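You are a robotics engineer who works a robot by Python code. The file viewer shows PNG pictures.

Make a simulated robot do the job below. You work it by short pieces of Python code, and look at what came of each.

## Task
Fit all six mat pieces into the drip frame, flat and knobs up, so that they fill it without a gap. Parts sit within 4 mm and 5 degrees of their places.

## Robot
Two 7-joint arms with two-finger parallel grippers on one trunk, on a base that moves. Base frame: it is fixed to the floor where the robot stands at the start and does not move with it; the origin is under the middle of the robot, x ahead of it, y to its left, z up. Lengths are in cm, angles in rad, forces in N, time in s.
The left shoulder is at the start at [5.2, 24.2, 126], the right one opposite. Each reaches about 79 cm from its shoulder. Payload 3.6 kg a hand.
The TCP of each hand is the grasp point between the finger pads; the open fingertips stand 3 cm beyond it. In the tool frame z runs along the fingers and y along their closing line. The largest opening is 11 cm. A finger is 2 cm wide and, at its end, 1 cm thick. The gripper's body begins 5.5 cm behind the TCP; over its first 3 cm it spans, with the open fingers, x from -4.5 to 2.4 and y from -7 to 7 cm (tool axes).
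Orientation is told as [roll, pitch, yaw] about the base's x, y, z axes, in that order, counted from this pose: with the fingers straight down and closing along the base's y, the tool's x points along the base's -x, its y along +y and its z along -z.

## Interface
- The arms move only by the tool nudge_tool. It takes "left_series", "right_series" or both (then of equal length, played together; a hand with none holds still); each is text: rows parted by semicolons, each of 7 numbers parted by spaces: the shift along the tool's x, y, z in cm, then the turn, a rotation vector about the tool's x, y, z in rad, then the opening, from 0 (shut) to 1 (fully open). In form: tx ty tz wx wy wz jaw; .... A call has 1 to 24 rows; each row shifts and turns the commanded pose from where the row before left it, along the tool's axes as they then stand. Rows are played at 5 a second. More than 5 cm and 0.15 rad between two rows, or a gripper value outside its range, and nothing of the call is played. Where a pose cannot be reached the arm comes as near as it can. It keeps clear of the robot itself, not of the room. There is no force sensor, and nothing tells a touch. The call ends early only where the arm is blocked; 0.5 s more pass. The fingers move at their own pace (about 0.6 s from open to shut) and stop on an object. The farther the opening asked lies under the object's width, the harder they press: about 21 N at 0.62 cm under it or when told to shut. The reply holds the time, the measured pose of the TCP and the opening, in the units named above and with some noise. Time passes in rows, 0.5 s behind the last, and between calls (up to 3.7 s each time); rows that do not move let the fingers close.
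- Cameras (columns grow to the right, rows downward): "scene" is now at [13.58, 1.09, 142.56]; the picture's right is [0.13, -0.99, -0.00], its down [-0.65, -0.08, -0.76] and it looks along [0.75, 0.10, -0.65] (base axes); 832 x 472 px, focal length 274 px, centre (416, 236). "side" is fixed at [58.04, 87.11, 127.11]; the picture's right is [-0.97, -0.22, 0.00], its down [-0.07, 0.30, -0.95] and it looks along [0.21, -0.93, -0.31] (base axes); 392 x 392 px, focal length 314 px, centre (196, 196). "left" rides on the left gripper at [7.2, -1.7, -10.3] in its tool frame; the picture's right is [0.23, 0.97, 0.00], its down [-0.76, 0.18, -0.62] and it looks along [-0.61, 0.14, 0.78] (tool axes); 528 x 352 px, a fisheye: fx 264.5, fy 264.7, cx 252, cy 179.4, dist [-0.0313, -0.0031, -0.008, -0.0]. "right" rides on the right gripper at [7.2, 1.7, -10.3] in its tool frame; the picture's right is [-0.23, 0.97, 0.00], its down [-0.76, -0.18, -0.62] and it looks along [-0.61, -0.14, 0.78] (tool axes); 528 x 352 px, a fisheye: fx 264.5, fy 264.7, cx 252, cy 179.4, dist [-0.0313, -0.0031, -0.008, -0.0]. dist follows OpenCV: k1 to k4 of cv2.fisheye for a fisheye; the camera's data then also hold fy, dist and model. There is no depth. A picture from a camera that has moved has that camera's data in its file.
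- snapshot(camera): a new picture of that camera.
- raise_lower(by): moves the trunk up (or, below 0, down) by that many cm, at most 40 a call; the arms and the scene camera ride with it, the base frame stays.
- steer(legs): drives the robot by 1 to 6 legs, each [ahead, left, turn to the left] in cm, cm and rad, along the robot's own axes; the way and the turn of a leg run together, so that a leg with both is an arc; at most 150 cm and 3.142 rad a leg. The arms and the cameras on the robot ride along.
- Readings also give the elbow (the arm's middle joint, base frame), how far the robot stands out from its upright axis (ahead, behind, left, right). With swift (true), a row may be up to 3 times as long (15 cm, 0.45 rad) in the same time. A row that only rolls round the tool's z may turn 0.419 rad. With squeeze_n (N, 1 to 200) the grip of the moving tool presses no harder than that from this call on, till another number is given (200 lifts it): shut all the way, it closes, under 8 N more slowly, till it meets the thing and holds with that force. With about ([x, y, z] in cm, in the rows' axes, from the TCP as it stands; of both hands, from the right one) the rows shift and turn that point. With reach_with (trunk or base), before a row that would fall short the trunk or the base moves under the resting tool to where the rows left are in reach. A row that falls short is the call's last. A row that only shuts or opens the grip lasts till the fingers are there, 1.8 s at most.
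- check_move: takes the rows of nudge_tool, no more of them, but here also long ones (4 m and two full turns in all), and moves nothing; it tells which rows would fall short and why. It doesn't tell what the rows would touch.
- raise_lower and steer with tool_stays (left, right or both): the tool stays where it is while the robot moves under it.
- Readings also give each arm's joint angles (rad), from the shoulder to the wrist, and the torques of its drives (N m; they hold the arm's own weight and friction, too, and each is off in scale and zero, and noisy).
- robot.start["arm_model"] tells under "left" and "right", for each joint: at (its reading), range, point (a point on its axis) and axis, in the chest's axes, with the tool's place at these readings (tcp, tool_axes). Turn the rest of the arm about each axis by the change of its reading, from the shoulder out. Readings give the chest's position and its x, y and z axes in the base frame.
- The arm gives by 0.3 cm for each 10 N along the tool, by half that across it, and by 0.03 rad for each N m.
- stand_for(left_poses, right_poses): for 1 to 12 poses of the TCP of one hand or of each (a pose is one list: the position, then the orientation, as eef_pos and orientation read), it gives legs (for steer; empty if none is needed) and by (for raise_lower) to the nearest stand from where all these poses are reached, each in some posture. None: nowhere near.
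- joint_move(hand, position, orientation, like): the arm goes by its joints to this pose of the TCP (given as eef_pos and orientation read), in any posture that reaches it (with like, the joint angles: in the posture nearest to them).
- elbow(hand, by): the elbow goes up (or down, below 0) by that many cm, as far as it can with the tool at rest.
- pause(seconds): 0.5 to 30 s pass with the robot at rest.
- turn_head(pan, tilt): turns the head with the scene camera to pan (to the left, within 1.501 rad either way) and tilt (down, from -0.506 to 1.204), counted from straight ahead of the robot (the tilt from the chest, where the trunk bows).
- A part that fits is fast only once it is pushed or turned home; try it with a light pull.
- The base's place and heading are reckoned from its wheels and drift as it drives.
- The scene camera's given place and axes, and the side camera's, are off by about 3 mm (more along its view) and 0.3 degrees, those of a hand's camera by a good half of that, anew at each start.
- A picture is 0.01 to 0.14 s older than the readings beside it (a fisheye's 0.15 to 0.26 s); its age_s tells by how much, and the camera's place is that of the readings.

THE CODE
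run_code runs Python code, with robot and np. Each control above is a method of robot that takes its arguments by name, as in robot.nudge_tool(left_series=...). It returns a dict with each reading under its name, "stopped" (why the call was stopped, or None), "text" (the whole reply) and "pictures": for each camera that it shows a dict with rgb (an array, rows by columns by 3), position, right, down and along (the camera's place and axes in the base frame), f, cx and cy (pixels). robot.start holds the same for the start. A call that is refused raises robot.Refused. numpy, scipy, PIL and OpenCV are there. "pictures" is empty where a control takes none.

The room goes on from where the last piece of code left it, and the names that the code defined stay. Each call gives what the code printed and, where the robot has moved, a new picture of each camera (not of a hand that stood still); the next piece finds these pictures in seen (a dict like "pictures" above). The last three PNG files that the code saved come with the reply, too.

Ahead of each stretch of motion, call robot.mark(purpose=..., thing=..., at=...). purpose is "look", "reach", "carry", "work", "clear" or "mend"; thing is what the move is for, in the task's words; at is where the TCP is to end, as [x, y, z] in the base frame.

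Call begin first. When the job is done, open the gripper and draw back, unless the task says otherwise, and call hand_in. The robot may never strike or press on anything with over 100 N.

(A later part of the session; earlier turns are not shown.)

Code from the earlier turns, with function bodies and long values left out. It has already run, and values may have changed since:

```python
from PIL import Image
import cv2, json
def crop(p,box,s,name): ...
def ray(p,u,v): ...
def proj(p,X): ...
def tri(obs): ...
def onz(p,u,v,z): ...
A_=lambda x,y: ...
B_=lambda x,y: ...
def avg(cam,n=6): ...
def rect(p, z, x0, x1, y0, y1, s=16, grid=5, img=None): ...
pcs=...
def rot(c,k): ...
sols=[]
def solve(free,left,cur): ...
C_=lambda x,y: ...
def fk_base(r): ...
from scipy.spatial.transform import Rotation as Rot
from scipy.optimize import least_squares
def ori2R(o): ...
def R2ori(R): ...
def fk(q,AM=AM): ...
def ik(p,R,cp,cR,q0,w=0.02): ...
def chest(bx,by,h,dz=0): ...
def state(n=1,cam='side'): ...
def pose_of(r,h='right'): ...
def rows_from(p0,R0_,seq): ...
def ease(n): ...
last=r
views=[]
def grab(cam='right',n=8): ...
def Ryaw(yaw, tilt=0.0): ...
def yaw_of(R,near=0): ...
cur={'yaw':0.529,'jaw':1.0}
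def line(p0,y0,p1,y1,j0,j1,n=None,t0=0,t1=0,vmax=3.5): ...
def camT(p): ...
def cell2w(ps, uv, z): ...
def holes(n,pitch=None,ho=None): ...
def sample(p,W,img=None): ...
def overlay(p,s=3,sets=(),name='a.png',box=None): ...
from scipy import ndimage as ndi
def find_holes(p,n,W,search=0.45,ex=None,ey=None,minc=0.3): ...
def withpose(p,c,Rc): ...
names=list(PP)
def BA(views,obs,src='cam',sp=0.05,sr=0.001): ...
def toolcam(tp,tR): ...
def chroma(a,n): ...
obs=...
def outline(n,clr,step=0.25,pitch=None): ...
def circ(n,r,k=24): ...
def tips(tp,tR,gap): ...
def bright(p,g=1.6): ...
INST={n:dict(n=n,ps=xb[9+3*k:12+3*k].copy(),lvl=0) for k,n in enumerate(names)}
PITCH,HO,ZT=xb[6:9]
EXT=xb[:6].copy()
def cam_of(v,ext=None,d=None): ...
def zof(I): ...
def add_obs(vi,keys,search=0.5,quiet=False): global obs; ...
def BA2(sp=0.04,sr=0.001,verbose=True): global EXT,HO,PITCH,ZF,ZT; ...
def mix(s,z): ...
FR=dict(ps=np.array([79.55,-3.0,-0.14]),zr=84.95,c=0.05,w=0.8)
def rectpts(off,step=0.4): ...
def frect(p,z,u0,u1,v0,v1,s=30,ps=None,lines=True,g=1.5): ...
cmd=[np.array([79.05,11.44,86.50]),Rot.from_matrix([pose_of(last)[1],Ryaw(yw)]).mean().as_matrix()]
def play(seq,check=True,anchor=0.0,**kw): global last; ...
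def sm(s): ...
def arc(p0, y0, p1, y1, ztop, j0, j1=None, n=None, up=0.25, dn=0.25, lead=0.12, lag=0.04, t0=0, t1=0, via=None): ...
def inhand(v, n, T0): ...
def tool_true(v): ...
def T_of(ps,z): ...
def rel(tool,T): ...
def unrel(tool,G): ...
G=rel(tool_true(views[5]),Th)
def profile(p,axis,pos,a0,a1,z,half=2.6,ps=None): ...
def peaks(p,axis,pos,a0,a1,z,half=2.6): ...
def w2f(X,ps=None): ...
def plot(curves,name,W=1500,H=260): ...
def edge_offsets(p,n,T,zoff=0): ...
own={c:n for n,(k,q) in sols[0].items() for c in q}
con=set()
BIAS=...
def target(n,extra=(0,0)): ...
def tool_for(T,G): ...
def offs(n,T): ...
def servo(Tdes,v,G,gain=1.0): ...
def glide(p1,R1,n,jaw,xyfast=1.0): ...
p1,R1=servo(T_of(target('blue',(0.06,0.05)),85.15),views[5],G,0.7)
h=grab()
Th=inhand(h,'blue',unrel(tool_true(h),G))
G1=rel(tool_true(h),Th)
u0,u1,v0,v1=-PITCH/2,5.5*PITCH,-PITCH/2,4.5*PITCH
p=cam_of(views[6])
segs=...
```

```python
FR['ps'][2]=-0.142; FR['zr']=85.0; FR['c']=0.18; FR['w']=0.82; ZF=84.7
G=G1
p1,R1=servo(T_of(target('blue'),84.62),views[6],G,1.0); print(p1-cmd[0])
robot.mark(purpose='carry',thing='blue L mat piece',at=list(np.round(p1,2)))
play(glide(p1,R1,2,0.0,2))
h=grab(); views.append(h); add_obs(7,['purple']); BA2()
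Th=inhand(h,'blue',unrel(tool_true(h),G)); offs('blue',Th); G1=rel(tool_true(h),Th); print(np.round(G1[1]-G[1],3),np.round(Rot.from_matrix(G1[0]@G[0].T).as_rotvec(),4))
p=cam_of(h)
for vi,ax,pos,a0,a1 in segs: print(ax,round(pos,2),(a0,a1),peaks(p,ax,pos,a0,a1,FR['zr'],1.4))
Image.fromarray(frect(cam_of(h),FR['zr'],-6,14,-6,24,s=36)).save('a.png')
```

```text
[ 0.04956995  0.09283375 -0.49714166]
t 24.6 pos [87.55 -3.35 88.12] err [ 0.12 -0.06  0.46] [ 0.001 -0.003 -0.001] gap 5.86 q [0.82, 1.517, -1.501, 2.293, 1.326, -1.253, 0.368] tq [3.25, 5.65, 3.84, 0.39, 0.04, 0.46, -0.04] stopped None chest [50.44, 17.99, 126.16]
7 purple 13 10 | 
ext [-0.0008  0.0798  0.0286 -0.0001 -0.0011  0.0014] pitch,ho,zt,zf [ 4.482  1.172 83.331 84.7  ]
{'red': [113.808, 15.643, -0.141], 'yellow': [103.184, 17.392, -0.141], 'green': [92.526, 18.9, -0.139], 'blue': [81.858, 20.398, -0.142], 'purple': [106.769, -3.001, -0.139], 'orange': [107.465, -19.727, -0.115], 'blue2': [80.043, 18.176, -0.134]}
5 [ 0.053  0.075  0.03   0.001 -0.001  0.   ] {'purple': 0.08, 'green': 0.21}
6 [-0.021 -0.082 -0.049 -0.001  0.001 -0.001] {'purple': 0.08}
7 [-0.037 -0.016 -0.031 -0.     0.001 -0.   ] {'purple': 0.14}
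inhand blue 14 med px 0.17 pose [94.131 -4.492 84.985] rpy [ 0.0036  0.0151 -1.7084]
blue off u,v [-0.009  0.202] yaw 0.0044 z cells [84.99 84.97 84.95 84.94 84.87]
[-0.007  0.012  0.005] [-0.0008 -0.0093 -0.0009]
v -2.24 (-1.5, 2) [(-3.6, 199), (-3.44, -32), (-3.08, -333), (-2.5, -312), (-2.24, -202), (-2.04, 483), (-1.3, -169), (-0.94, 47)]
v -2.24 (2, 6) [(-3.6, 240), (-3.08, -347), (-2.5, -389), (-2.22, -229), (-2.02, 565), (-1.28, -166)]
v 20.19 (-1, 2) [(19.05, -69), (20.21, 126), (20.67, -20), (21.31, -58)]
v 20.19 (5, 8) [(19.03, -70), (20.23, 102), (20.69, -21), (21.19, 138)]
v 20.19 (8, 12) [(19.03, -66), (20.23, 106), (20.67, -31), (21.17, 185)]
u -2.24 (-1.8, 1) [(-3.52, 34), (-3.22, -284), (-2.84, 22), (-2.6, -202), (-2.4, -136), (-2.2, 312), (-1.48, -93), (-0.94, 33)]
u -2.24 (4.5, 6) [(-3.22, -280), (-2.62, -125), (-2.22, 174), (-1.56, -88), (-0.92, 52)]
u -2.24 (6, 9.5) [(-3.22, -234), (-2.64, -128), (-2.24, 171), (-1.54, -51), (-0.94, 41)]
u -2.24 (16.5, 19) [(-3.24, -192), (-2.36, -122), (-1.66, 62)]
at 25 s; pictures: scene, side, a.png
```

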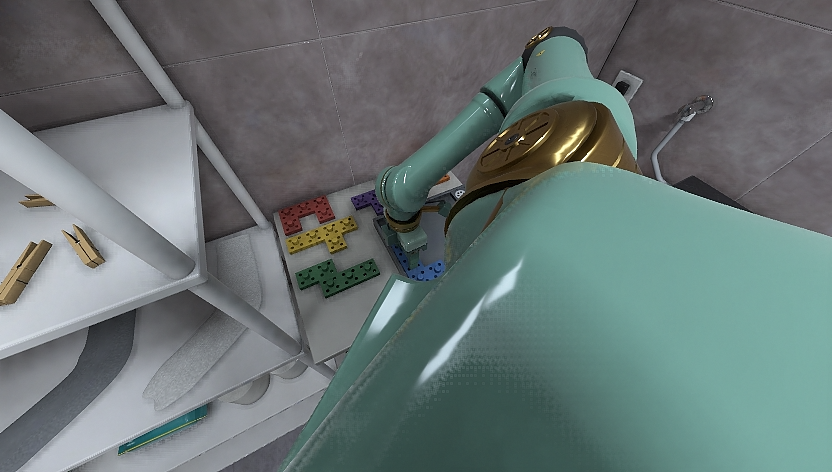

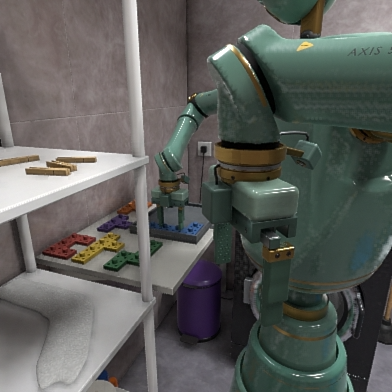

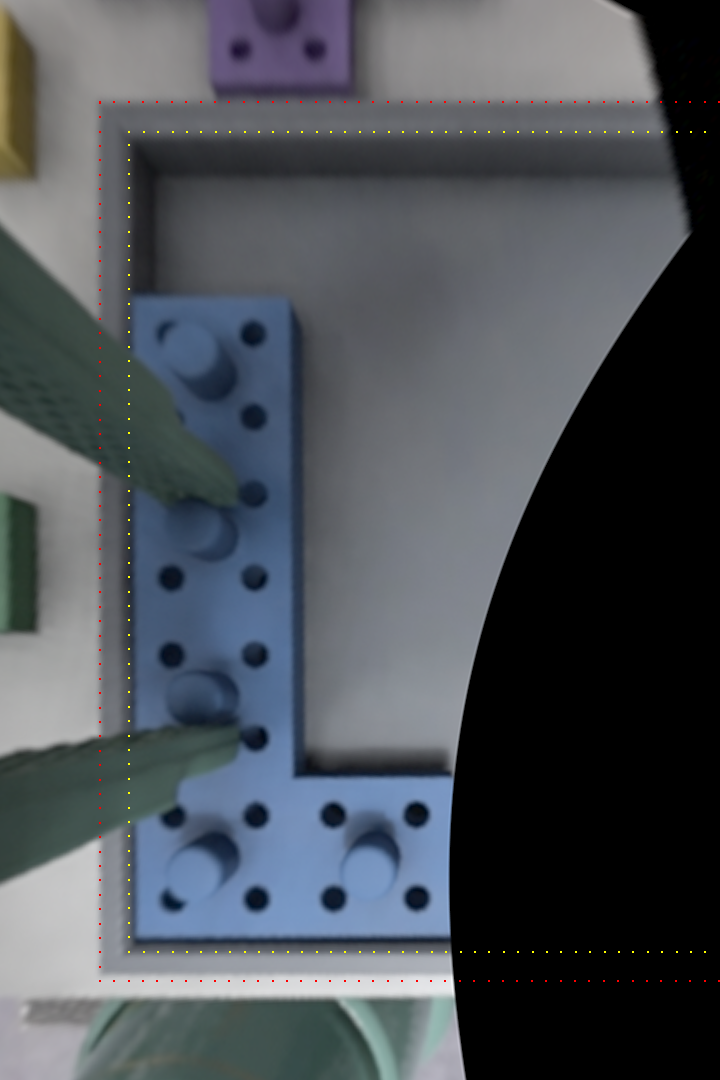

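```python
ZF=84.97
play([(cmd[0]+[0,0,0.3],cmd[1],0.0)],check=False)
h=grab(); views.append(h); add_obs(8,['purple']); BA2()
Th=inhand(h,'blue',unrel(tool_true(h),G)); offs('blue',Th); G1=rel(tool_true(h),Th); print(np.round(G1[1]-G[1],3),np.round(Rot.from_matrix(G1[0]@G[0].T).as_rotvec(),4))
p=cam_of(h)
for vi,ax,pos,a0,a1 in segs: print(ax,round(pos,2),(a0,a1),peaks(p,ax,pos,a0,a1,FR['zr'],1.4))
Image.fromarray(frect(cam_of(h),FR['zr'],-6,14,-6,24,s=36)).save('a.png')
```

```text
t 25.1 pos [87.58 -3.34 88.12] err [ 0.15 -0.05  0.16] [-0.001 -0.003  0.001] gap 5.86 q [0.82, 1.517, -1.501, 2.295, 1.326, -1.255, 0.37] tq [5.3, 8.01, 5.26, 1.98, 0.22, 0.17, 0.08] stopped None chest [50.55, 17.98, 126.09]
8 purple 13 10 | 
ext [ 0.0014  0.0704  0.0363 -0.0001 -0.0007  0.001 ] pitch,ho,zt,zf [ 4.479  1.172 83.336 84.97 ]
{'red': [113.792, 15.654, -0.141], 'yellow': [103.172, 17.395, -0.141], 'green': [92.518, 18.896, -0.139], 'blue': [81.857, 20.386, -0.141], 'purple': [106.771, -2.985, -0.139], 'orange': [107.476, -19.703, -0.114], 'blue2': [80.044, 18.164, -0.133]}
6 [-0.012 -0.077 -0.04  -0.001  0.001 -0.001] {'purple': 0.08}
7 [-0.028 -0.01  -0.022 -0.     0.001 -0.   ] {'purple': 0.13}
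8 [-0.038 -0.021 -0.034 -0.     0.001 -0.   ] {'purple': 0.12}
inhand blue 14 med px 0.16 pose [94.151 -4.476 84.971] rpy [ 0.003   0.0117 -1.7057]
blue off u,v [-0.006  0.23 ] yaw 0.0071 z cells [84.97 84.96 84.94 84.93 84.88]
[-0.012  0.024  0.017] [-0.0014 -0.0079 -0.0018]
v -2.24 (-1.5, 2) [(-3.6, 310), (-3.4, -31), (-3.06, -324), (-2.46, -304), (-2.22, -199), (-2.0, 475), (-1.26, -166), (-0.94, 42)]
v -2.24 (2, 6) [(-3.58, 358), (-3.06, -341), (-2.46, -382), (-2.2, -226), (-1.98, 555), (-1.24, -161)]
v 20.19 (-1, 2) [(19.07, -67), (20.23, 124), (20.67, -20), (21.31, -60)]
v 20.19 (5, 8) [(19.07, -69), (20.27, 102), (20.71, -20), (21.21, 138)]
v 20.19 (8, 12) [(19.07, -65), (20.29, 103), (20.71, -31), (21.23, 182)]
u -2.24 (-1.8, 1) [(-3.5, 34), (-3.18, -278), (-2.8, 21), (-2.56, -197), (-2.16, 299), (-1.46, -90), (-0.92, 30)]
u -2.24 (4.5, 6) [(-3.2, -265), (-2.6, -124), (-2.2, 165), (-1.54, -82), (-0.92, 45)]
u -2.24 (6, 9.5) [(-3.2, -237), (-2.62, -123), (-2.24, 161), (-1.54, -50), (-0.92, 40)]
u -2.24 (16.5, 19) [(-3.24, -196), (-2.36, -121), (-1.66, 60)]
at 25 s; pictures: scene, side, a.png
```

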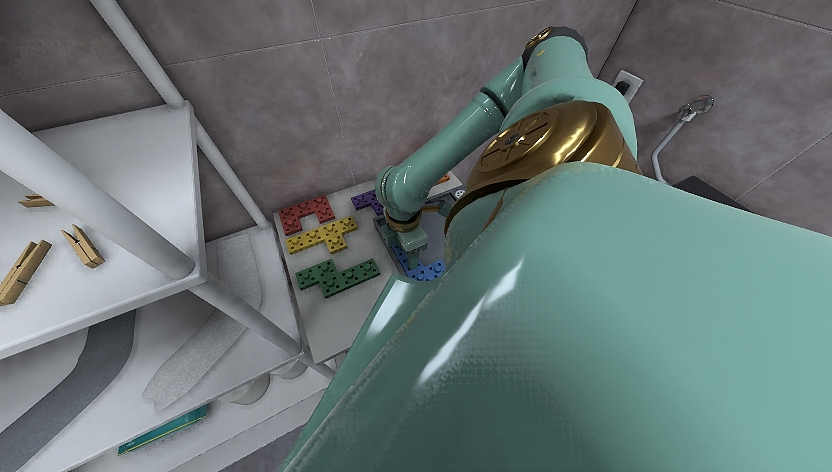

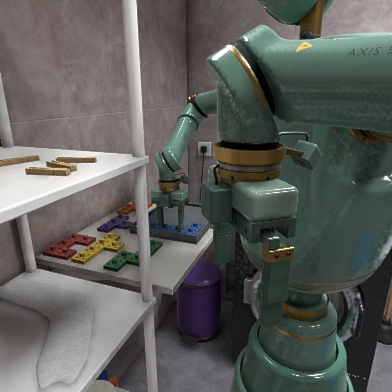

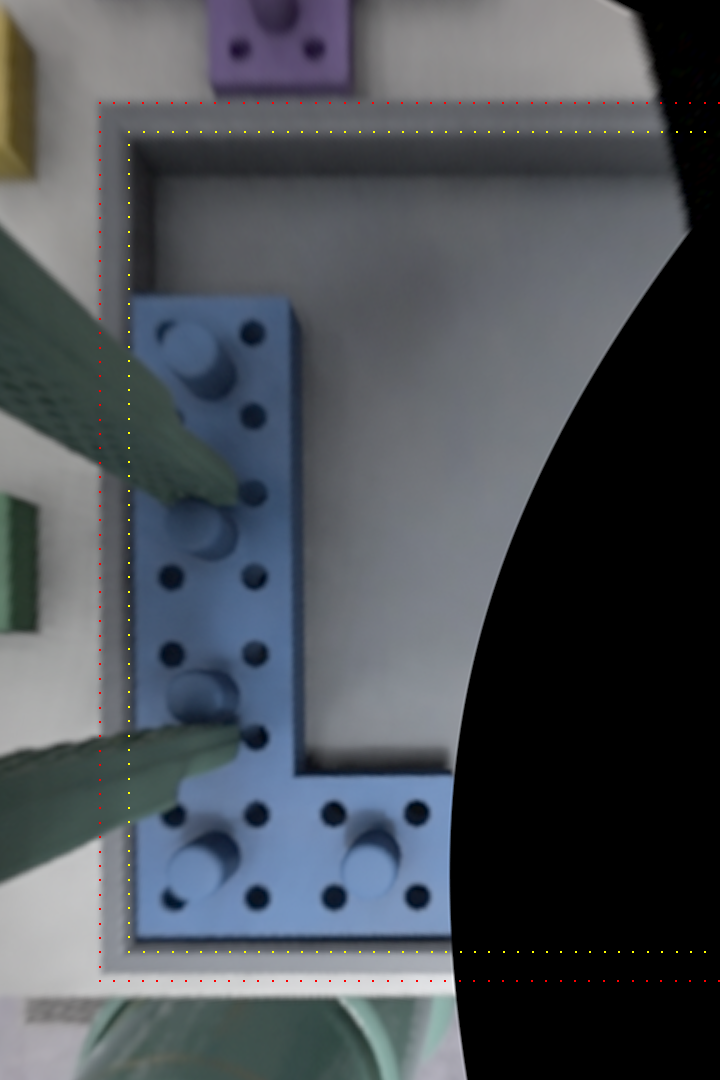

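```python
FR['m']=0.95; eobs=[]
def sideinfo(k,pitch,m):
    # axis index, position, outward sign, length in cells
    return [(0,-pitch/2-m,-1,5),(0,5.5*pitch+m,1,5),(1,-pitch/2-m,-1,6),(1,4.5*pitch+m,1,6)][k]
def add_edges(vi,half=0.35,quiet=False):
    global eobs
    eobs=[o for o in eobs if o[0]!=vi]; p=cam_of(views[vi]); cnt=[0]*4; offs_=[[] for _ in range(4)]
    for k in range(4):
        ax,pos,sg,L=sideinfo(k,PITCH,FR['m'])
        for a in np.arange(-2,L*PITCH-2.6,1.0):
            t=np.arange(-half-0.3,half+0.3,0.02); s=a+np.arange(-0.4,0.41,0.05); Tt,Ss=np.meshgrid(pos+sg*t,s)
            W=cell2w(FR['ps'],np.stack([Tt,Ss] if ax==0 else [Ss,Tt],-1),FR['zr']); uv=proj(p,W)
            if uv[...,0].min()<8 or uv[...,0].max()>520 or uv[...,1].min()<3 or (uv[...,1]-(238-(uv[...,0]-80)*0.155)).max()>-4: continue
            if np.hypot(uv[...,0]-252,uv[...,1]-179).max()>262: continue
            im=sample(p,W); pr=im.mean(0); l=pr.mean(1); g=ndi.gaussian_filter1d(l,2.5,order=1)/0.02
            ga=np.where(np.abs(t)<=half,np.abs(g),0); j=int(np.argmax(ga))
            if abs(t[j])>half-0.03 or ga[j]<60: continue
            cols=pr[[max(j-14,0),min(j+14,len(t)-1)]]; 
            if np.any(cols[:,1]-cols[:,[0,2]].mean(1)>0.045*cols[:,1]+1) or np.any((cols.max(1)-cols.min(1))/cols.max(1)>0.2): continue
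            if im[:,max(j-12,0):j+12].mean(2).std(0).max()>6: continue
            d=0.5*(ga[j-1]-ga[j+1])/(ga[j-1]-2*ga[j]+ga[j+1]); tt=t[j]+d*0.02
            X=cell2w(FR['ps'],[pos+sg*tt,a] if ax==0 else [a,pos+sg*tt],FR['zr']); X2=cell2w(FR['ps'],[pos+sg*(tt+.1),a] if ax==0 else [a,pos+sg*(tt+.1)],FR['zr'])
            px=proj(p,X); dl=ray(p,*px); Rc=camT(p)[1]
            eobs.append((vi,k,Rc.T@dl,np.linalg.norm(proj(p,X2)-px)/0.1)); cnt[k]+=1; offs_[k].append(tt)
    if not quiet: print('edges',vi,cnt,[round(float(np.median(o)),2) if o else None for o in offs_])
def BA3(sp=0.07,sr=0.0012,verbose=True,nlast=2):
    global PITCH,HO,ZT,ZF,EXT
    keys=[k for k in INST if sum(o[1]==k for o in obs)>=2]; vis=sorted({o[0] for o in obs}|{o[0] for o in eobs}); nk=len(keys); NG=15
    grp={}; eg={}
    for vi,k,i,uv in obs:
        if k in keys: grp.setdefault((vi,k),[]).append((i,uv))
    grp={a:(np.array([i for i,_ in b]),np.array([u for _,u in b])) for a,b in grp.items()}
    for vi,k,d,s in eobs: eg.setdefault((vi,k),[]).append((d,s))
    eg={a:(np.array([i for i,_ in b]),np.array([u for _,u in b])) for a,b in eg.items()}
    def res(x):
        cs={vi:cam_of(views[vi],x[:6],x[NG+3*nk+6*j:][:6]) for j,vi in enumerate(vis)}
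        Wn={k:cell2w(x[NG+3*j:NG+3+3*j],holes(INST[k]['n'],x[6],x[7]),x[8+INST[k]['lvl']]) for j,k in enumerate(keys)}
        r={a:(proj(cs[a[0]],Wn[a[1]][b[0]])-b[1]) for a,b in grp.items()}; re={}
        for (vi,k),(D,s) in eg.items():
            c,Rc=camT(cs[vi]); Dw=D@Rc.T; X=c+Dw*((x[13]-c[2])/Dw[:,2])[:,None]
            ax,pos,sg,L=sideinfo(k,x[6],x[14]); re[(vi,k)]=(w2f(X,x[10:13])[:,ax]-pos)*sg*s
        return r,re
    def f(x):
        r,re=res(x)
        e=np.concatenate([a.ravel()/0.3 for a in r.values()]+[a/(0.3*max(1,np.sqrt(len(a)/5))) for a in re.values()])
        e=e/np.sqrt(np.sqrt(1+e*e/2)); pv=x[NG+3*nk:].reshape(-1,6)
        return np.r_[e,x[:3]/0.17,x[3:6]/0.003,(x[8]-83.36)/0.12,(x[9]-x[13])/0.3,(pv[:,:3]/sp).ravel(),(pv[:,3:]/sr).ravel()]
    x0=np.r_[EXT,PITCH,HO,ZT,ZF,FR['ps'],FR['zr'],FR['m'],np.ravel([INST[k]['ps'] for k in keys]),np.ravel([views[vi].get('d',np.zeros(6)) for vi in vis])]
    s=least_squares(f,x0,x_scale='jac',max_nfev=12,ftol=1e-5); x=s.x
    EXT=x[:6].copy(); PITCH,HO,ZT,ZF=x[6:10]; FR['ps']=x[10:13].copy(); FR['zr'],FR['m']=x[13:15]; FR['c']=FR['m']-0.8; FR['w']=0.8
    for j,k in enumerate(keys): INST[k]['ps']=x[NG+3*j:NG+3+3*j].copy()
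    for j,vi in enumerate(vis): views[vi]['d']=x[NG+3*nk+6*j:][:6].copy()
    if verbose:
        print('ext',np.round(EXT,4).tolist(),'pitch,ho,zt,zf',np.round(x[6:10],3),'frame',np.round(x[10:15],4))
        r,re=res(x)
        for vi in vis[-nlast:]: print(vi,np.round(views[vi]['d'],3).tolist(),{a[1]:round(float(np.median(np.linalg.norm(q,axis=1))),2) for a,q in r.items() if a[0]==vi},{a[1]:(len(q),round(float(np.median(q)),2)) for a,q in re.items() if a[0]==vi})
for vi in range(len(views)): add_edges(vi)
BA3(nlast=9)
for vi in (6,7,8):
    Th=inhand(views[vi],'blue',unrel(tool_true(views[vi]),G)); offs('blue',Th)
```

```text
edges 0 [0, 0, 0, 5] [None, None, None, 0.01]
edges 1 [0, 0, 0, 0] [None, None, None, None]
edges 2 [7, 0, 9, 0] [-0.06, None, -0.06, None]
edges 3 [6, 0, 0, 0] [0.16, None, None, None]
edges 4 [5, 0, 6, 0] [0.17, None, -0.09, None]
edges 5 [1, 0, 0, 9] [0.1, None, None, 0.06]
edges 6 [13, 0, 8, 7] [0.1, None, 0.05, 0.1]
edges 7 [13, 0, 8, 6] [0.05, None, -0.11, 0.08]
edges 8 [13, 0, 8, 7] [0.02, None, -0.13, 0.11]
ext [0.0615, 0.1065, 0.042, -0.0006, -0.0009, 0.0011] pitch,ho,zt,zf [ 4.484  1.173 83.339 85.07 ] frame [80.6755 -2.5882 -0.14   85.0699  0.894 ]
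0 [-0.043, -0.003, 0.019, -0.0, 0.0, 0.001] {'red': 0.14, 'yellow': 0.18, 'green': 0.13, 'blue': 0.19, 'purple': 0.1, 'orange': 0.09} {3: (5, -0.07)}
1 [0.058, 0.082, 0.016, -0.0, -0.001, -0.001] {'red': 0.06, 'yellow': 0.11, 'green': 0.19, 'blue': 0.14, 'purple': 0.43} {}
2 [0.031, 0.081, -0.086, 0.001, -0.0, 0.0] {'blue': 0.23} {0: (7, -0.02), 2: (9, -0.01)}
3 [-0.081, 0.009, 0.073, -0.0, 0.0, -0.001] {'blue2': 0.28} {0: (6, 0.03)}
4 [0.035, -0.152, 0.068, -0.001, -0.0, 0.001] {'blue2': 0.39} {0: (5, 0.01), 2: (6, 0.01)}
5 [0.091, 0.096, 0.035, 0.001, -0.0, 0.0] {'purple': 0.08, 'green': 0.19} {0: (1, 0.25), 3: (9, -0.0)}
6 [0.041, -0.086, -0.117, -0.0, -0.0, -0.001] {'purple': 0.1} {0: (13, -0.01), 2: (8, 0.03), 3: (7, 0.07)}
7 [-0.052, -0.013, 0.002, -0.0, 0.001, 0.0] {'purple': 0.13} {0: (13, 0.01), 2: (8, -0.02), 3: (6, -0.01)}
8 [-0.08, -0.013, -0.004, 0.0, 0.001, -0.001] {'purple': 0.08} {0: (13, -0.02), 2: (8, -0.01), 3: (7, 0.03)}
inhand blue 14 med px 0.16 pose [93.915 -4.536 85.067] rpy [-1.000e-04  4.700e-03 -1.715e+00]
blue off u,v [ 0.137 -0.016] yaw -0.0042 z cells [85.07 85.07 85.07 85.07 85.05]
inhand blue 14 med px 0.17 pose [94.072 -4.426 85.021] rpy [ 0.0037  0.0156 -1.7079]
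blue off u,v [0.063 0.131] yaw 0.0029 z cells [85.02 85.   84.99 84.97 84.9 ]
inhand blue 14 med px 0.17 pose [94.08  -4.406 85.007] rpy [ 0.0028  0.0126 -1.7066]
blue off u,v [0.053 0.137] yaw 0.0043 z cells [85.01 84.99 84.98 84.97 84.91]
at 25 s; pictures: none, as the robot has not moved
```

```python
def fvec(du,dv,dz=0): return np.r_[(cell2w(FR['ps'],[du,dv],0)-cell2w(FR['ps'],[0,0],0))[:2],dz]
Rz=lambda a: Rot.from_euler('z',a).as_matrix()
p1=cmd[0]+fvec(-0.05,-0.16,0.03); R1=Rz(-0.004)@cmd[1]
robot.mark(purpose='carry',thing='blue L mat piece',at=list(np.round(p1,2)))
play([(p1,R1,0.0)],check=False)
h=grab(); views.append(h); vi=len(views)-1; add_obs(vi,['purple']); add_edges(vi); BA3(nlast=1)
Th=inhand(h,'blue',unrel(tool_true(h),G1)); d,th=offs('blue',Th)
GRIP={'blue':((1,0),(2,0)),'green':((1,1),(2,0)),'yellow':((1,1),(2,1))}
def gpoint(n,ps,z): return cell2w(ps,np.mean(GRIP[n],0)*PITCH,z)
def release_and_go(n_old,jaw_rel,key,yaw,jaw,zh=88.8,ztop=92.0,thing='',tilt=0,**kw):
    p0=cmd[0].copy(); Rr=cmd[1]; y0=yaw_of(Rr,cur['yaw'])
    robot.mark(purpose='clear',thing=n_old,at=list(np.round(p0+[0,0,1.6],2)))
    play([(p0,Rr,jaw_rel),(p0+[0,0,1.6],Rr,jaw_rel)],check=False)
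    g=gpoint(INST[key]['n'],INST[key]['ps'],zh)
    robot.mark(purpose='reach',thing=thing,at=list(np.round(g,2)))
    seq=arc(cmd[0],y0,g,yaw,ztop,jaw_rel,jaw,lead=0.05,lag=0.1,up=0.3,dn=0.4,t1=tilt,**kw); print(len(seq))
    if play(seq,anchor=0.3): cur['yaw']=yaw
if np.abs(d).max()<0.09:
    INST['blueF']=dict(n='blue',ps=np.r_[Th[1][:2],Rot.from_matrix(Th[0]).as_euler('xyz')[2]],lvl=1)
    cur['yaw']=1.43
    release_and_go('blue L mat piece',0.62,'green',INST['green']['ps'][2]+3*np.pi/4,0.81,thing='green N mat piece')
    h=grab(); views.append(h); vi=len(views)-1; add_obs(vi,['green','yellow','blueF']); add_edges(vi); BA3(nlast=1)
    overlay(bright(cam_of(h)),3,[(cell2w(INST['green']['ps'],circ('green',0.72),ZT+1.0),(255,0,0))],'a.png')
```

```text
t 25.8 pos [87.38 -3.38 88.03] err [ 0.11 -0.16  0.04] [-0.002 -0.002 -0.003] gap 5.86 q [0.819, 1.517, -1.501, 2.3, 1.323, -1.257, 0.386] tq [4.77, 6.86, 4.92, 1.83, 0.19, 0.22, 0.08] stopped None chest [50.56, 17.98, 126.09]
9 purple 13 10 | 
edges 9 [14, 0, 9, 6] [-0.16, None, -0.02, -0.15]
ext [0.0633, 0.1127, 0.024, -0.0008, -0.0011, 0.0011] pitch,ho,zt,zf [ 4.489  1.174 83.332 85.074] frame [80.6696 -2.5812 -0.1413 85.0735  0.8847]
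9 [0.027, 0.083, 0.054, 0.0, -0.001, 0.004] {'purple': 0.17} {0: (14, 0.08), 2: (9, -0.03), 3: (6, -0.08)}
inhand blue 14 med px 0.16 pose [93.987 -4.368 85.006] rpy [ 0.0054  0.0136 -1.7103]
blue off u,v [-0.003  0.03 ] yaw 0.0018 z cells [85.01 84.98 84.96 84.93 84.87]
t 26.8 pos [87.29 -3.05 89.79] err [0.02 0.17 0.2 ] [-0.002 -0.002 -0.003] gap 6.85 q [0.838, 1.546, -1.477, 2.339, 1.372, -1.293, 0.387] tq [5.25, 6.95, 4.91, 1.44, 0.16, 0.2, 0.09] stopped None chest [50.54, 17.98, 126.1]
8
t 29.0 pos [93.81 11.95 88.81] err [ 0.01 -0.06  0.01] [ 0.001  0.004 -0.002] gap 8.86 q [1.028, 1.021, -1.429, 1.998, 1.587, -1.609, -0.201] tq [11.2, 4.34, 6.76, 1.86, 0.22, 0.16, 0.15] stopped None chest [50.44, 18.2, 126.24]
10 green 18 17 | 10 yellow 12 12 | 10 blueF 5 3 | 
edges 10 [8, 0, 0, 0] [-0.06, None, None, None]
ext [0.0762, 0.103, 0.0277, -0.001, -0.0014, 0.0008] pitch,ho,zt,zf [ 4.49   1.175 83.337 84.985] frame [80.66   -2.5806 -0.1408 85.0812  0.8758]
10 [0.026, -0.014, -0.073, 0.0, -0.0, -0.001] {'green': 0.25, 'yellow': 0.22, 'blueF': 0.09} {0: (8, -0.03)}
at 29 s; pictures: scene, right, side, a.png
```

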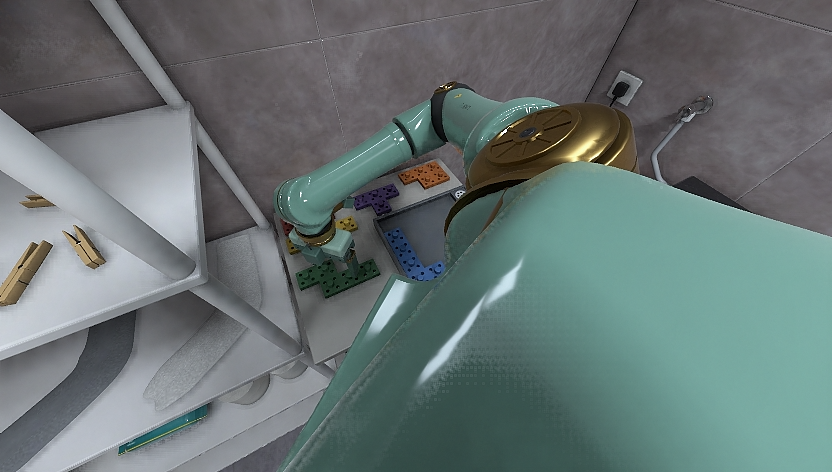

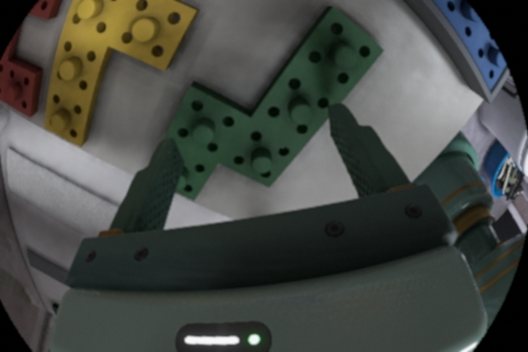

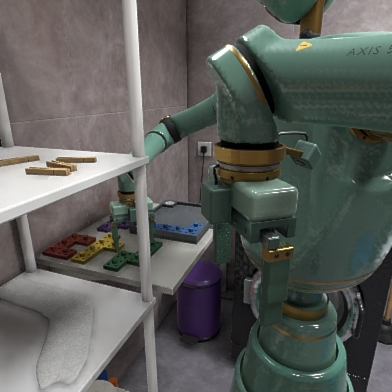

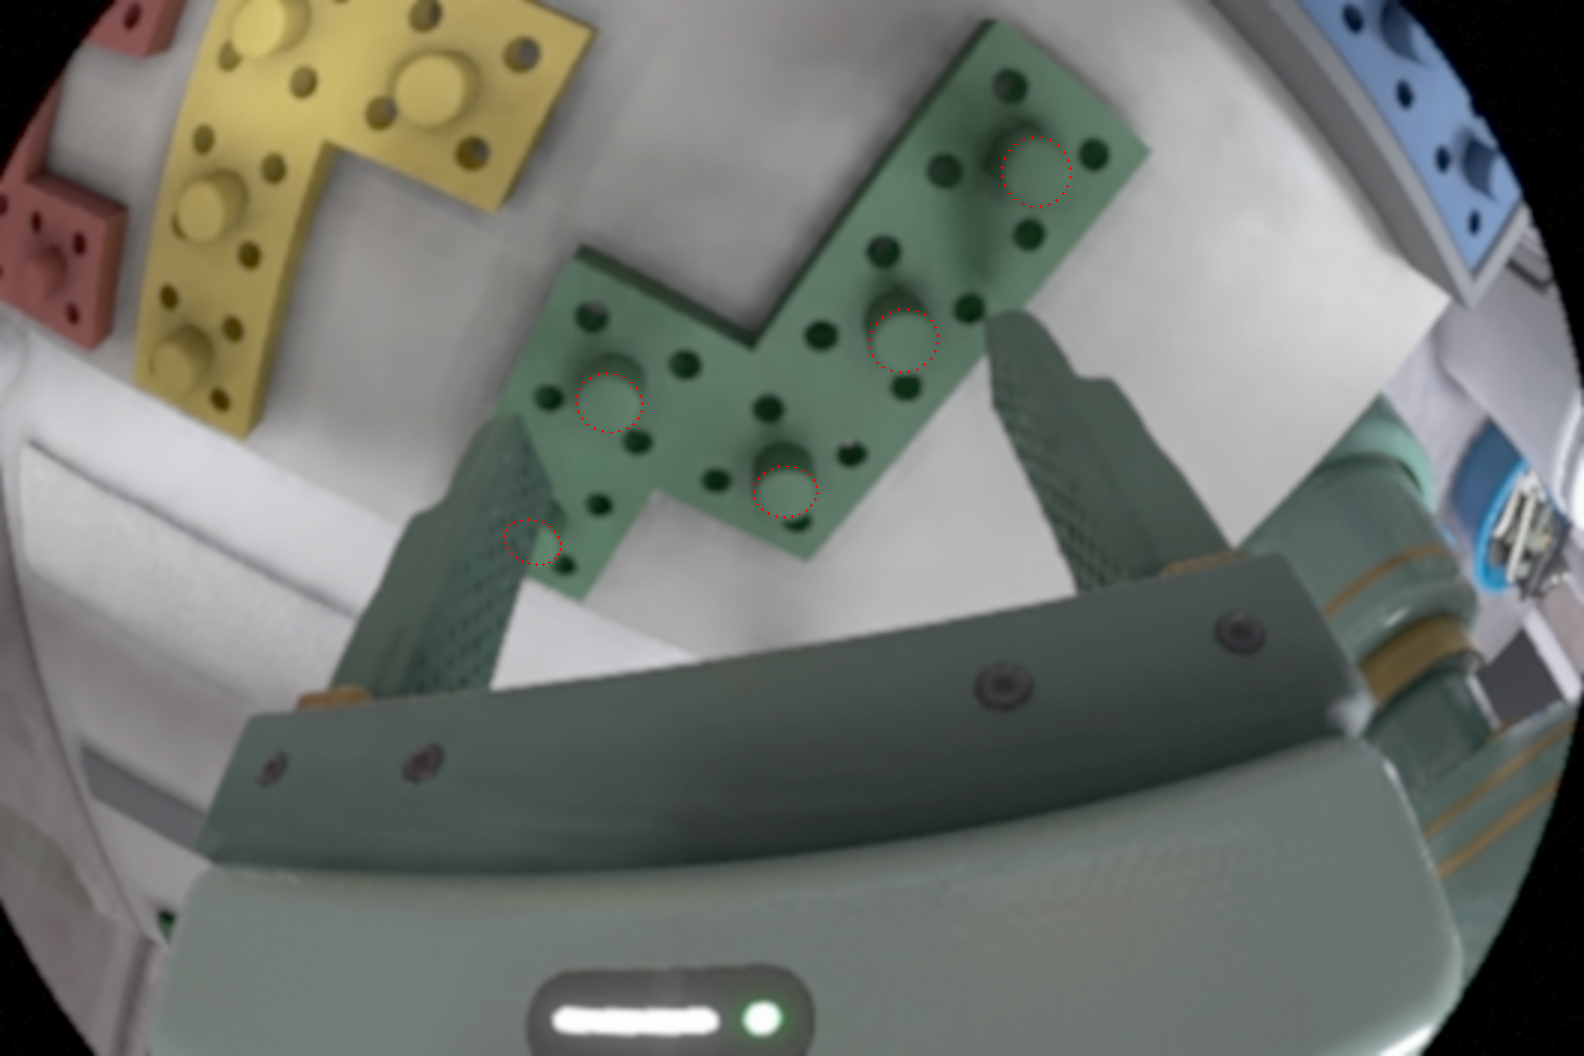

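```python
def look(keys,nl=1,search=0.5):
    h=grab(); views.append(h); vi=len(views)-1
    add_obs(vi,keys,search=search,quiet=True); add_edges(vi,quiet=True); BA3(verbose=False)
    add_obs(vi,keys,search=0.3); add_edges(vi,half=0.25); BA3(nlast=nl); return h
def pick(key,yaw,jaw,thing,tip=3.22,tilt=0,dx=0.0):
    global G
    n=INST[key]['n']; v=views[-1]; pa,Ra=tool_true(v)
    Rd=Ryaw(yaw,tilt); g=gpoint(n,INST[key]['ps'],ZT+tip-3)-Rd[:,2]*3+Rd[:,0]*dx
    p1=g+0.6*(cmd[0]-pa); R1=Rot.from_rotvec(0.6*Rot.from_matrix(cmd[1]@Ra.T).as_rotvec()).as_matrix()@Rd
    robot.mark(purpose='reach',thing=thing,at=list(np.round(p1,2)))
    play(glide(p1,R1,3,jaw,2.5))
    h=grab(); T=inhand(h,n,T_of(INST[key]['ps'],ZT)); G=rel(tool_true(h),T)
    m=np.mean(GRIP[n],0)*PITCH; tp=np.array([0,0,3.])
    mid=G[0]@np.array([m[1],-m[0],0])+G[1]; print('pair middle in tool',np.round(mid,2))
    if abs(mid[0]+dx)>0.5 or abs(mid[1])>0.4 or not 3.02<mid[2]<3.5: print('NOT GRIPPED'); return False
    p0,Rr=cmd[0].copy(),cmd[1]
    play([(p0,Rr,0.0)],check=False)
    return True
def carry(n,y0,y1,thing,zh=85.0+0.6+1.2,ztop=91.8,tilt0=0,via=(0,0),extra=(0,0),back=(0,0)):
    global G
    h=grab(); G=rel(tool_true(h),inhand(h,n,unrel(tool_true(h),G)))
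    pd,Rd=tool_for(T_of(target(n,extra),zh),G); p0,Rs=cmd[0].copy(),cmd[1]
    robot.mark(purpose='carry',thing=thing,at=list(np.round(pd,2)))
    y1=yaw_of(Rd,y1); y0=yaw_of(Rs,y0); dy=y1-y0; bk=np.r_[back,0]
    seq=[(p0+[0,0,0.8],Rs,0.0),(p0+[0,0,2.3]+0.3*bk,Rs,0.0),(p0+[0,0,3.8]+bk,Rs,0.0)]; p0=p0+bk
    m=int(max(np.ceil(abs(dy)/0.146),np.ceil(np.linalg.norm(pd-p0)/2.6))); k=min(0.6,(0.146*m/abs(dy)-1)*2) if abs(dy)>0.01 else 0.6
    dR=Rot.from_matrix((Rz(dy)@Rs).T@Rd).as_rotvec()
    for s in np.arange(1,m+1)/m:
        hh=0.3*s+0.7*sm(s); hy=(1-k)*s+k*sm(s)
        z=p0[2]+3.8+(ztop-p0[2]-3.8)*min(1,s*m/2)-0.4*sm((s-0.8)/0.2)
        seq.append((np.r_[p0[:2]+(pd[:2]-p0[:2])*hh+np.array(via)*np.sin(np.pi*hh),z],Rz(dy*hy)@Rs@Rot.from_rotvec(dR*hh).as_matrix(),0.0))
    seq+=[(np.r_[pd[:2],(ztop-0.4+2*pd[2])/3],Rd,0.0),(pd,Rd,0.0)]
    print(len(seq))
    if len(seq)>24:
        if not play(seq[:len(seq)-24 if len(seq)-24>3 else 3]): return False
        seq=seq[len(seq)-24 if len(seq)-24>3 else 3:]
    if not play(seq,anchor=0.3): return False
    cur['yaw']=y1; return True
def measure(n,keys):
    global G,Th
    h=look(keys); Th=inhand(h,n,unrel(tool_true(h),G)); G1=rel(tool_true(h),Th)
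    print('slip',np.round(G1[1]-G[1],3),np.round(Rot.from_matrix(G1[0]@G[0].T).as_rotvec(),4)); G=G1
    for k in keys:
        if INST[k]['lvl']: offs(INST[k]['n'],T_of(INST[k]['ps'],ZF))
    return offs(n,Th)
yw=INST['green']['ps'][2]+3*np.pi/4
if pick('green',yw,0.81,'green N mat piece') and 7.4<last['right_finger_gap']<8.0:
    if carry('green',yw,yw-np.pi,'green N mat piece'):
        measure('green',['blueF','purple','orange'])
        Image.fromarray(bright(views[-1])['rgb']).resize((1584,1056),Image.BICUBIC).save('a.png')
```

```text
t 30.1 pos [93.94 12.09 86.62] err [0.17 0.05 0.02] [-0.003 -0.002 -0.004] gap 8.86 q [0.99, 0.993, -1.438, 1.95, 1.525, -1.567, -0.222] tq [10.68, 4.59, 6.54, 2.17, 0.06, 0.26, 0.11] stopped None chest [50.44, 18.19, 126.24]
inhand green 15 med px 0.24 pose [92.537 19.019 83.348] rpy [ 0.0052  0.0284 -0.1354]
pair middle in tool [-0.03  0.1   3.37]
t 31.1 pos [93.99 12.09 86.64] err [0.22 0.05 0.04] [-0.003 -0.002 -0.004] gap 7.75 q [0.991, 0.995, -1.438, 1.951, 1.527, -1.569, -0.222] tq [11.2, 3.73, 6.69, 2.07, 0.11, 0.27, 0.1] stopped None chest [50.44, 18.19, 126.24]
inhand green 15 med px 0.18 pose [92.601 19.093 83.343] rpy [-0.0033  0.0059 -0.1345]
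27
t 32.0 pos [93.79 12.07 90.53] err [0.02 0.03 0.13] [-0.003 -0.002 -0.004] gap 7.75 q [1.063, 1.031, -1.422, 2.033, 1.632, -1.662, -0.162] tq [11.2, 3.23, 6.89, 1.63, 0.18, 0.22, 0.07] stopped None chest [50.43, 18.19, 126.24]
t 37.3 pos [ 95.29 -11.21  90.29] err [-0.    0.19  0.2 ] [-0.001  0.001  0.003] gap 7.75 q [0.885, 1.681, -1.447, 2.04, 1.639, -1.133, 2.204] tq [4.71, 9.15, 6.11, -0.08, 0.25, 0.37, 0.06] stopped None chest [50.56, 18.02, 125.88]
11 blueF 5 5 | 11 purple 14 13 | 11 orange 0 0 | 
edges 11 [2, 10, 11, 0] [0.01, 0.01, -0.01, None]
ext [0.0455, 0.1135, 0.0327, -0.001, -0.0005, 0.0002] pitch,ho,zt,zf [ 4.494  1.176 83.336 84.948] frame [80.6713 -2.5693 -0.1396 85.0893  0.8717]
11 [-0.035, -0.021, -0.123, 0.001, 0.0, -0.001] {'blueF': 0.37, 'purple': 0.12} {0: (2, 0.19), 1: (10, 0.04), 2: (11, -0.05)}
inhand green 12 med px 0.26 pose [ 96.513 -18.238  86.927] rpy [ 3.0000e-03 -1.3000e-03  3.0003e+00]
slip [ 0.049 -0.053 -0.051] [ 0.0018 -0.0018  0.0026]
blue off u,v [-0.049 -0.024] yaw -0.0001 z cells [84.95 84.95 84.95 84.95 84.95]
green off u,v [-0.143 -0.158] yaw -0.0017 z cells [86.93 86.92 86.91 86.9  86.89]
at 37 s; pictures: scene, right, side, a.png
```

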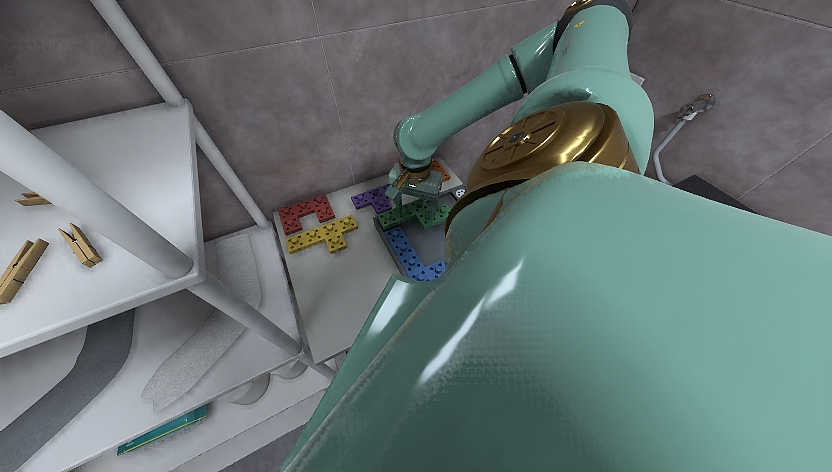

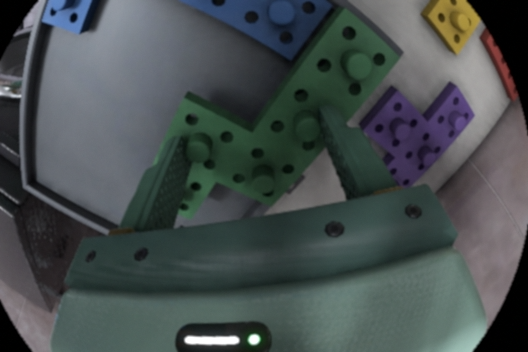

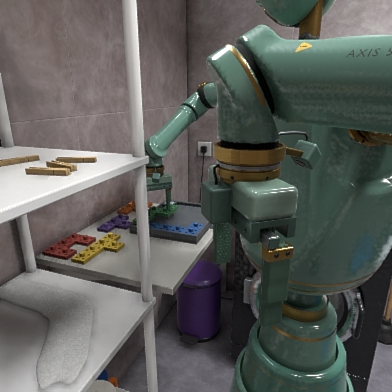

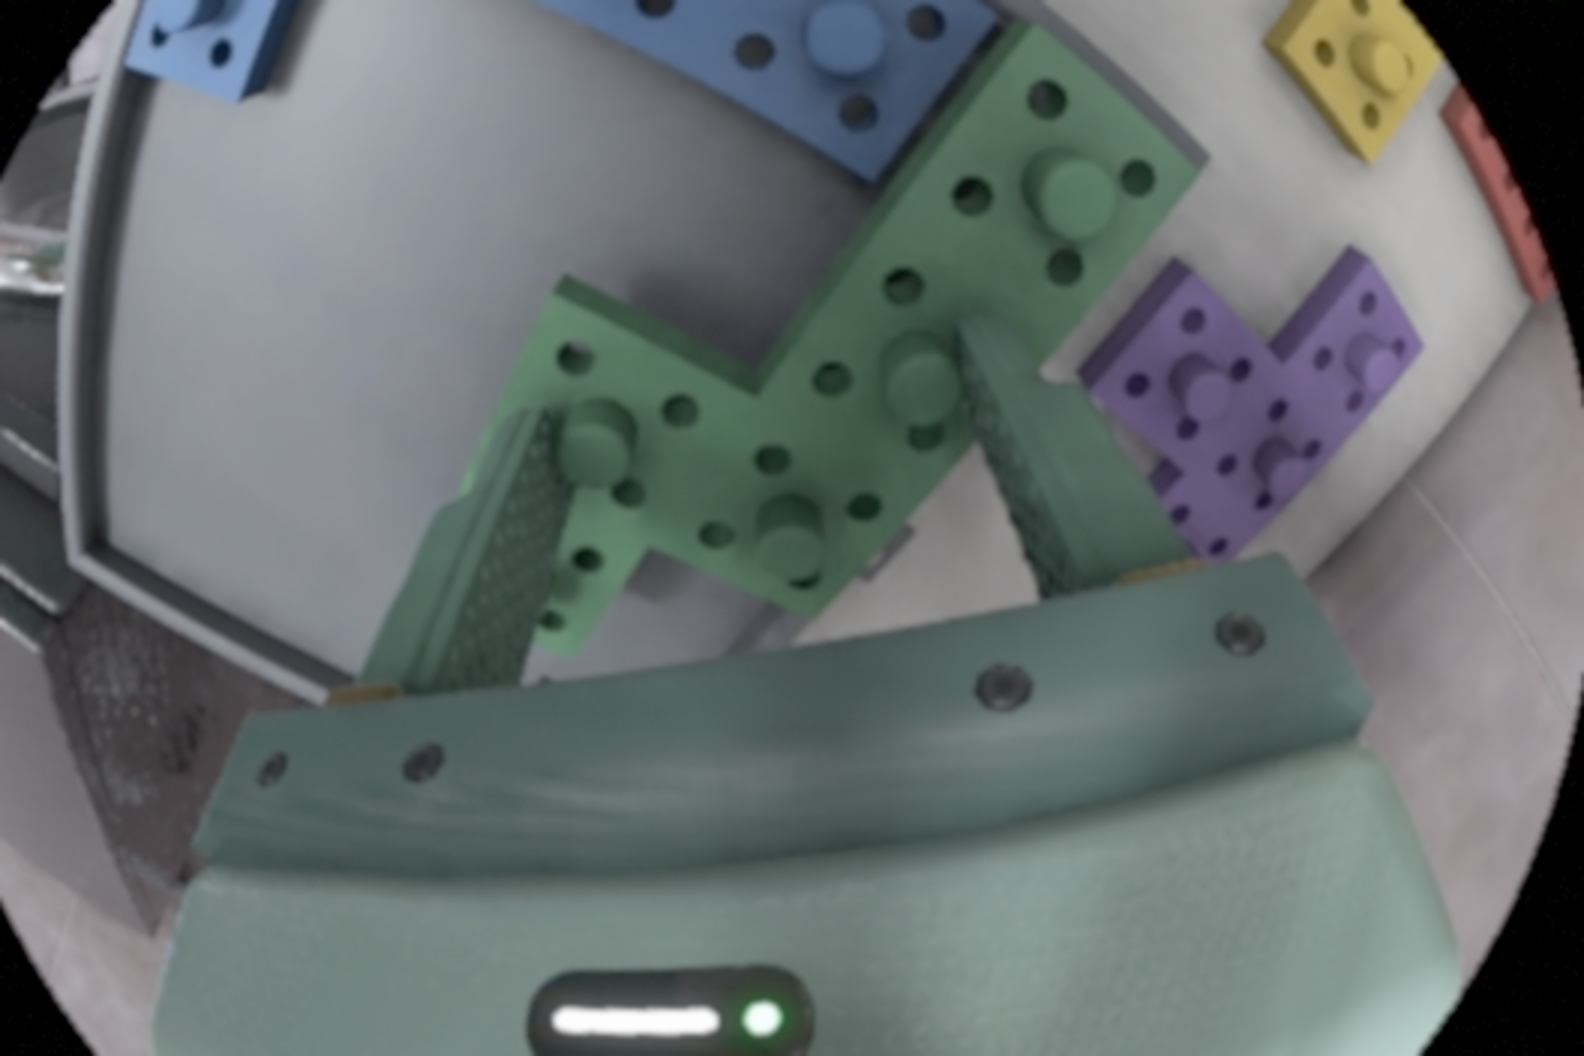

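```python
def lower(n,z,thing,rows=3,gain=1.0,extra=(0,0),xyfast=2.5,tilt=True):
    Td=T_of(target(n,extra),z)
    p1,R1=servo(Td,views[-1],G,gain); print('step',np.round(p1-cmd[0],2),np.round(Rot.from_matrix(R1@cmd[1].T).as_rotvec(),4))
    robot.mark(purpose='carry',thing=thing,at=list(np.round(p1,2)))
    return play(glide(p1,R1,rows,0.0,xyfast),check=False)
lower('green',85.85,'green N mat piece')
measure('green',['blueF','purple'])
Image.fromarray(frect(cam_of(views[-1]),FR['zr'],-6,26,-4,24,s=36)).save('a.png')
```

```text
step [ 0.13 -0.17 -1.06] [ 0.0027 -0.0017  0.0017]
t 38.2 pos [ 95.55 -11.43  89.02] err [ 0.13  0.08 -0.07] [-0.004  0.004  0.002] gap 7.75 q [0.873, 1.66, -1.457, 2.012, 1.62, -1.107, 2.192] tq [5.05, 8.84, 6.14, -0.17, 0.0, 0.39, 0.11] stopped None chest [50.56, 18.03, 125.87]
12 blueF 4 4 | 12 purple 14 14 | 
edges 12 [2, 9, 7, 0] [0.01, -0.01, -0.03, None]
ext [0.0156, 0.1249, 0.0107, -0.0011, 0.0, -0.0002] pitch,ho,zt,zf [ 4.5    1.178 83.322 84.917] frame [80.6818 -2.5754 -0.1387 85.0782  0.8722]
12 [-0.088, -0.011, 0.181, -0.0, -0.0, -0.002] {'blueF': 0.38, 'purple': 0.09} {0: (2, 0.11), 1: (9, 0.04), 2: (7, 0.02)}
inhand green 12 med px 0.22 pose [ 96.715 -18.485  86.008] rpy [0.0095 0.0047 3.0019]
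slip [-0.013 -0.025 -0.031] [-0.0016 -0.0082 -0.0002]
blue off u,v [-0.038 -0.016] yaw 0.0002 z cells [84.92 84.92 84.92 84.92 84.92]
green off u,v [0.067 0.024] yaw -0.0009 z cells [85.99 85.94 85.96 85.92 85.88]
at 38 s; pictures: scene, right, side, a.png
```

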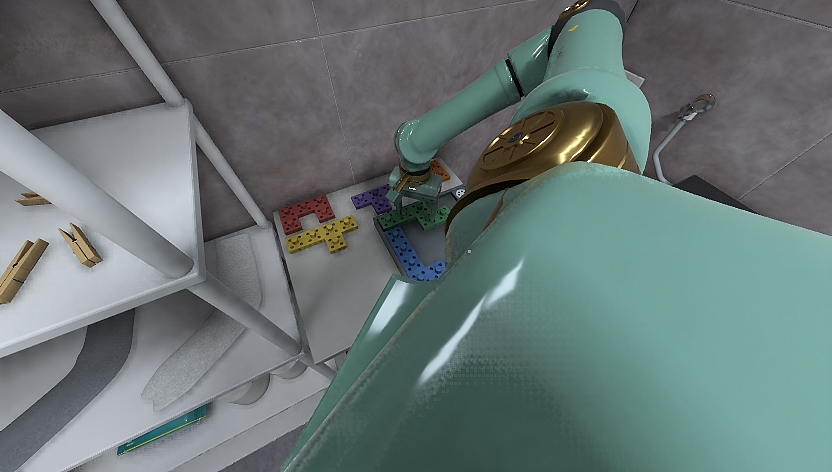

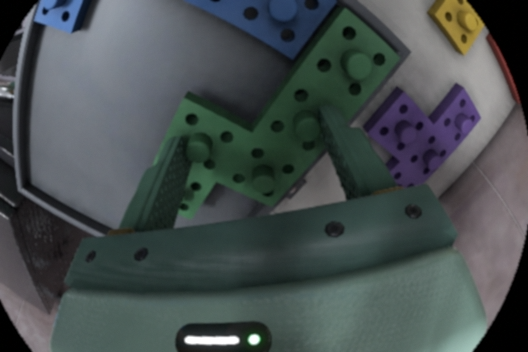

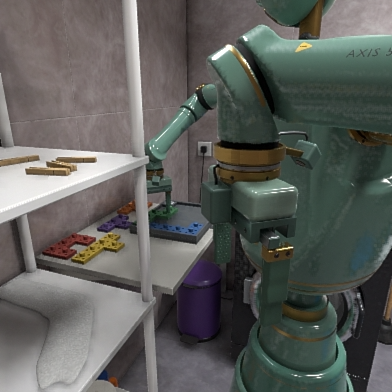

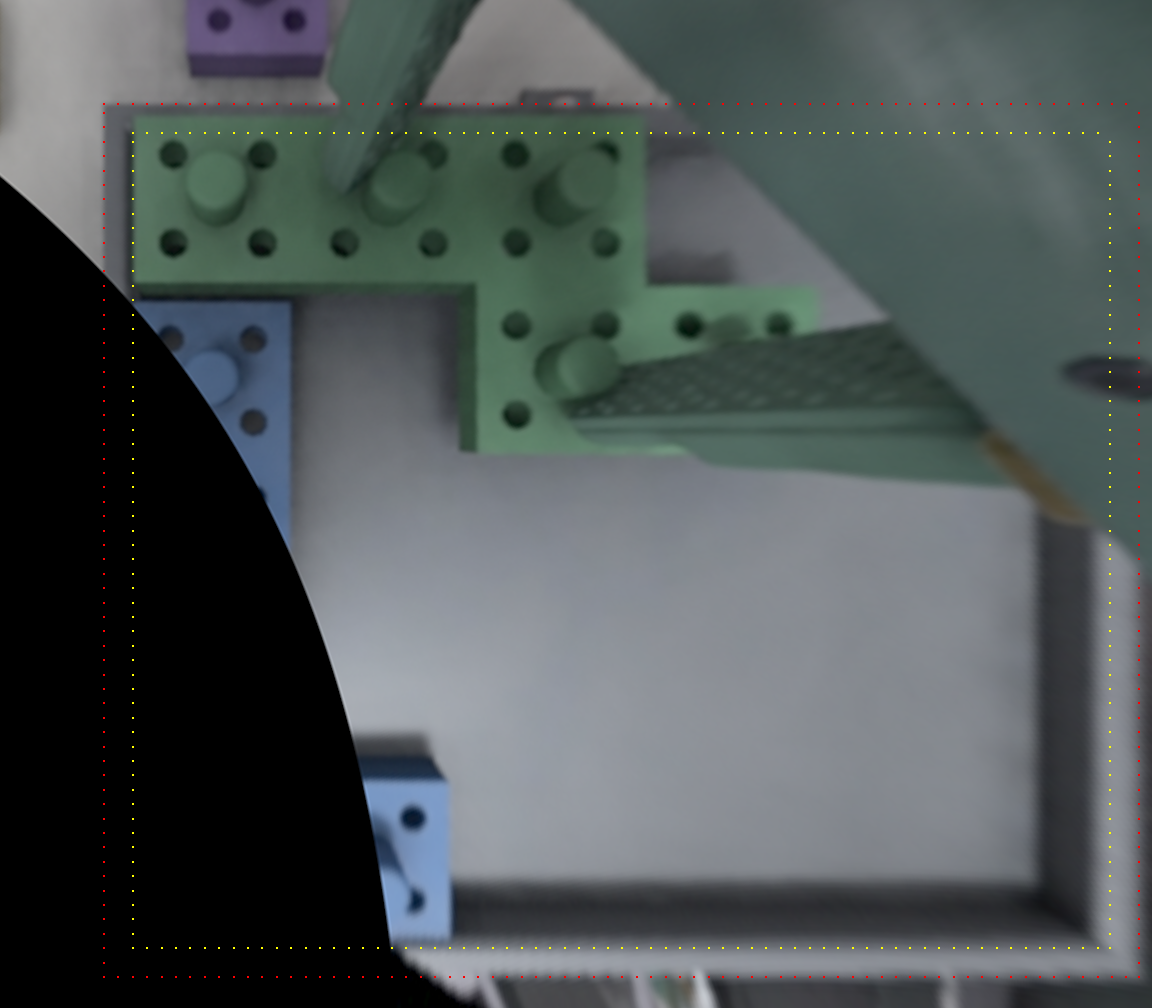

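```python
lower('green',84.9,'green N mat piece',gain=1.0,extra=(0.015,0))
d,th=measure('green',['blueF','purple'])
Image.fromarray(frect(cam_of(views[-1]),FR['zr'],-6,26,-4,24,s=36)).save('a.png')
```

```text
step [-0.01  0.02 -1.03] [0.0101 0.0034 0.001 ]
t 39.0 pos [ 95.53 -11.42  88.22] err [0.12 0.07 0.16] [-0.005 -0.004  0.002] gap 7.75 q [0.859, 1.644, -1.471, 1.993, 1.597, -1.066, 2.18] tq [5.0, 9.05, 6.0, -0.43, -0.22, 0.45, 0.27] stopped None chest [50.42, 18.2, 125.88]
13 blueF 4 4 | 13 purple 13 12 | 
edges 13 [2, 7, 0, 3] [0.0, 0.02, None, -0.01]
ext [0.0246, 0.124, 0.0058, -0.001, -0.0004, -0.0005] pitch,ho,zt,zf [ 4.503  1.178 83.32  84.902] frame [80.6777 -2.5792 -0.1383 85.0771  0.8669]
13 [-0.037, 0.024, 0.019, 0.0, 0.001, -0.001] {'blueF': 0.31, 'purple': 0.1} {0: (2, 0.06), 1: (7, 0.06), 3: (3, -0.18)}
inhand green 12 med px 0.2 pose [ 96.749 -18.403  84.992] rpy [1.8000e-03 5.6000e-03 3.0026e+00]
slip [ 0.    -0.005 -0.021] [ 0.0026 -0.0015  0.0008]
blue off u,v [-0.031  0.001] yaw 0.0005 z cells [84.9 84.9 84.9 84.9 84.9]
green off u,v [-0.021  0.033] yaw -0.0007 z cells [84.97 84.96 84.98 84.98 84.97]
at 39 s; pictures: scene, right, side, a.png
```

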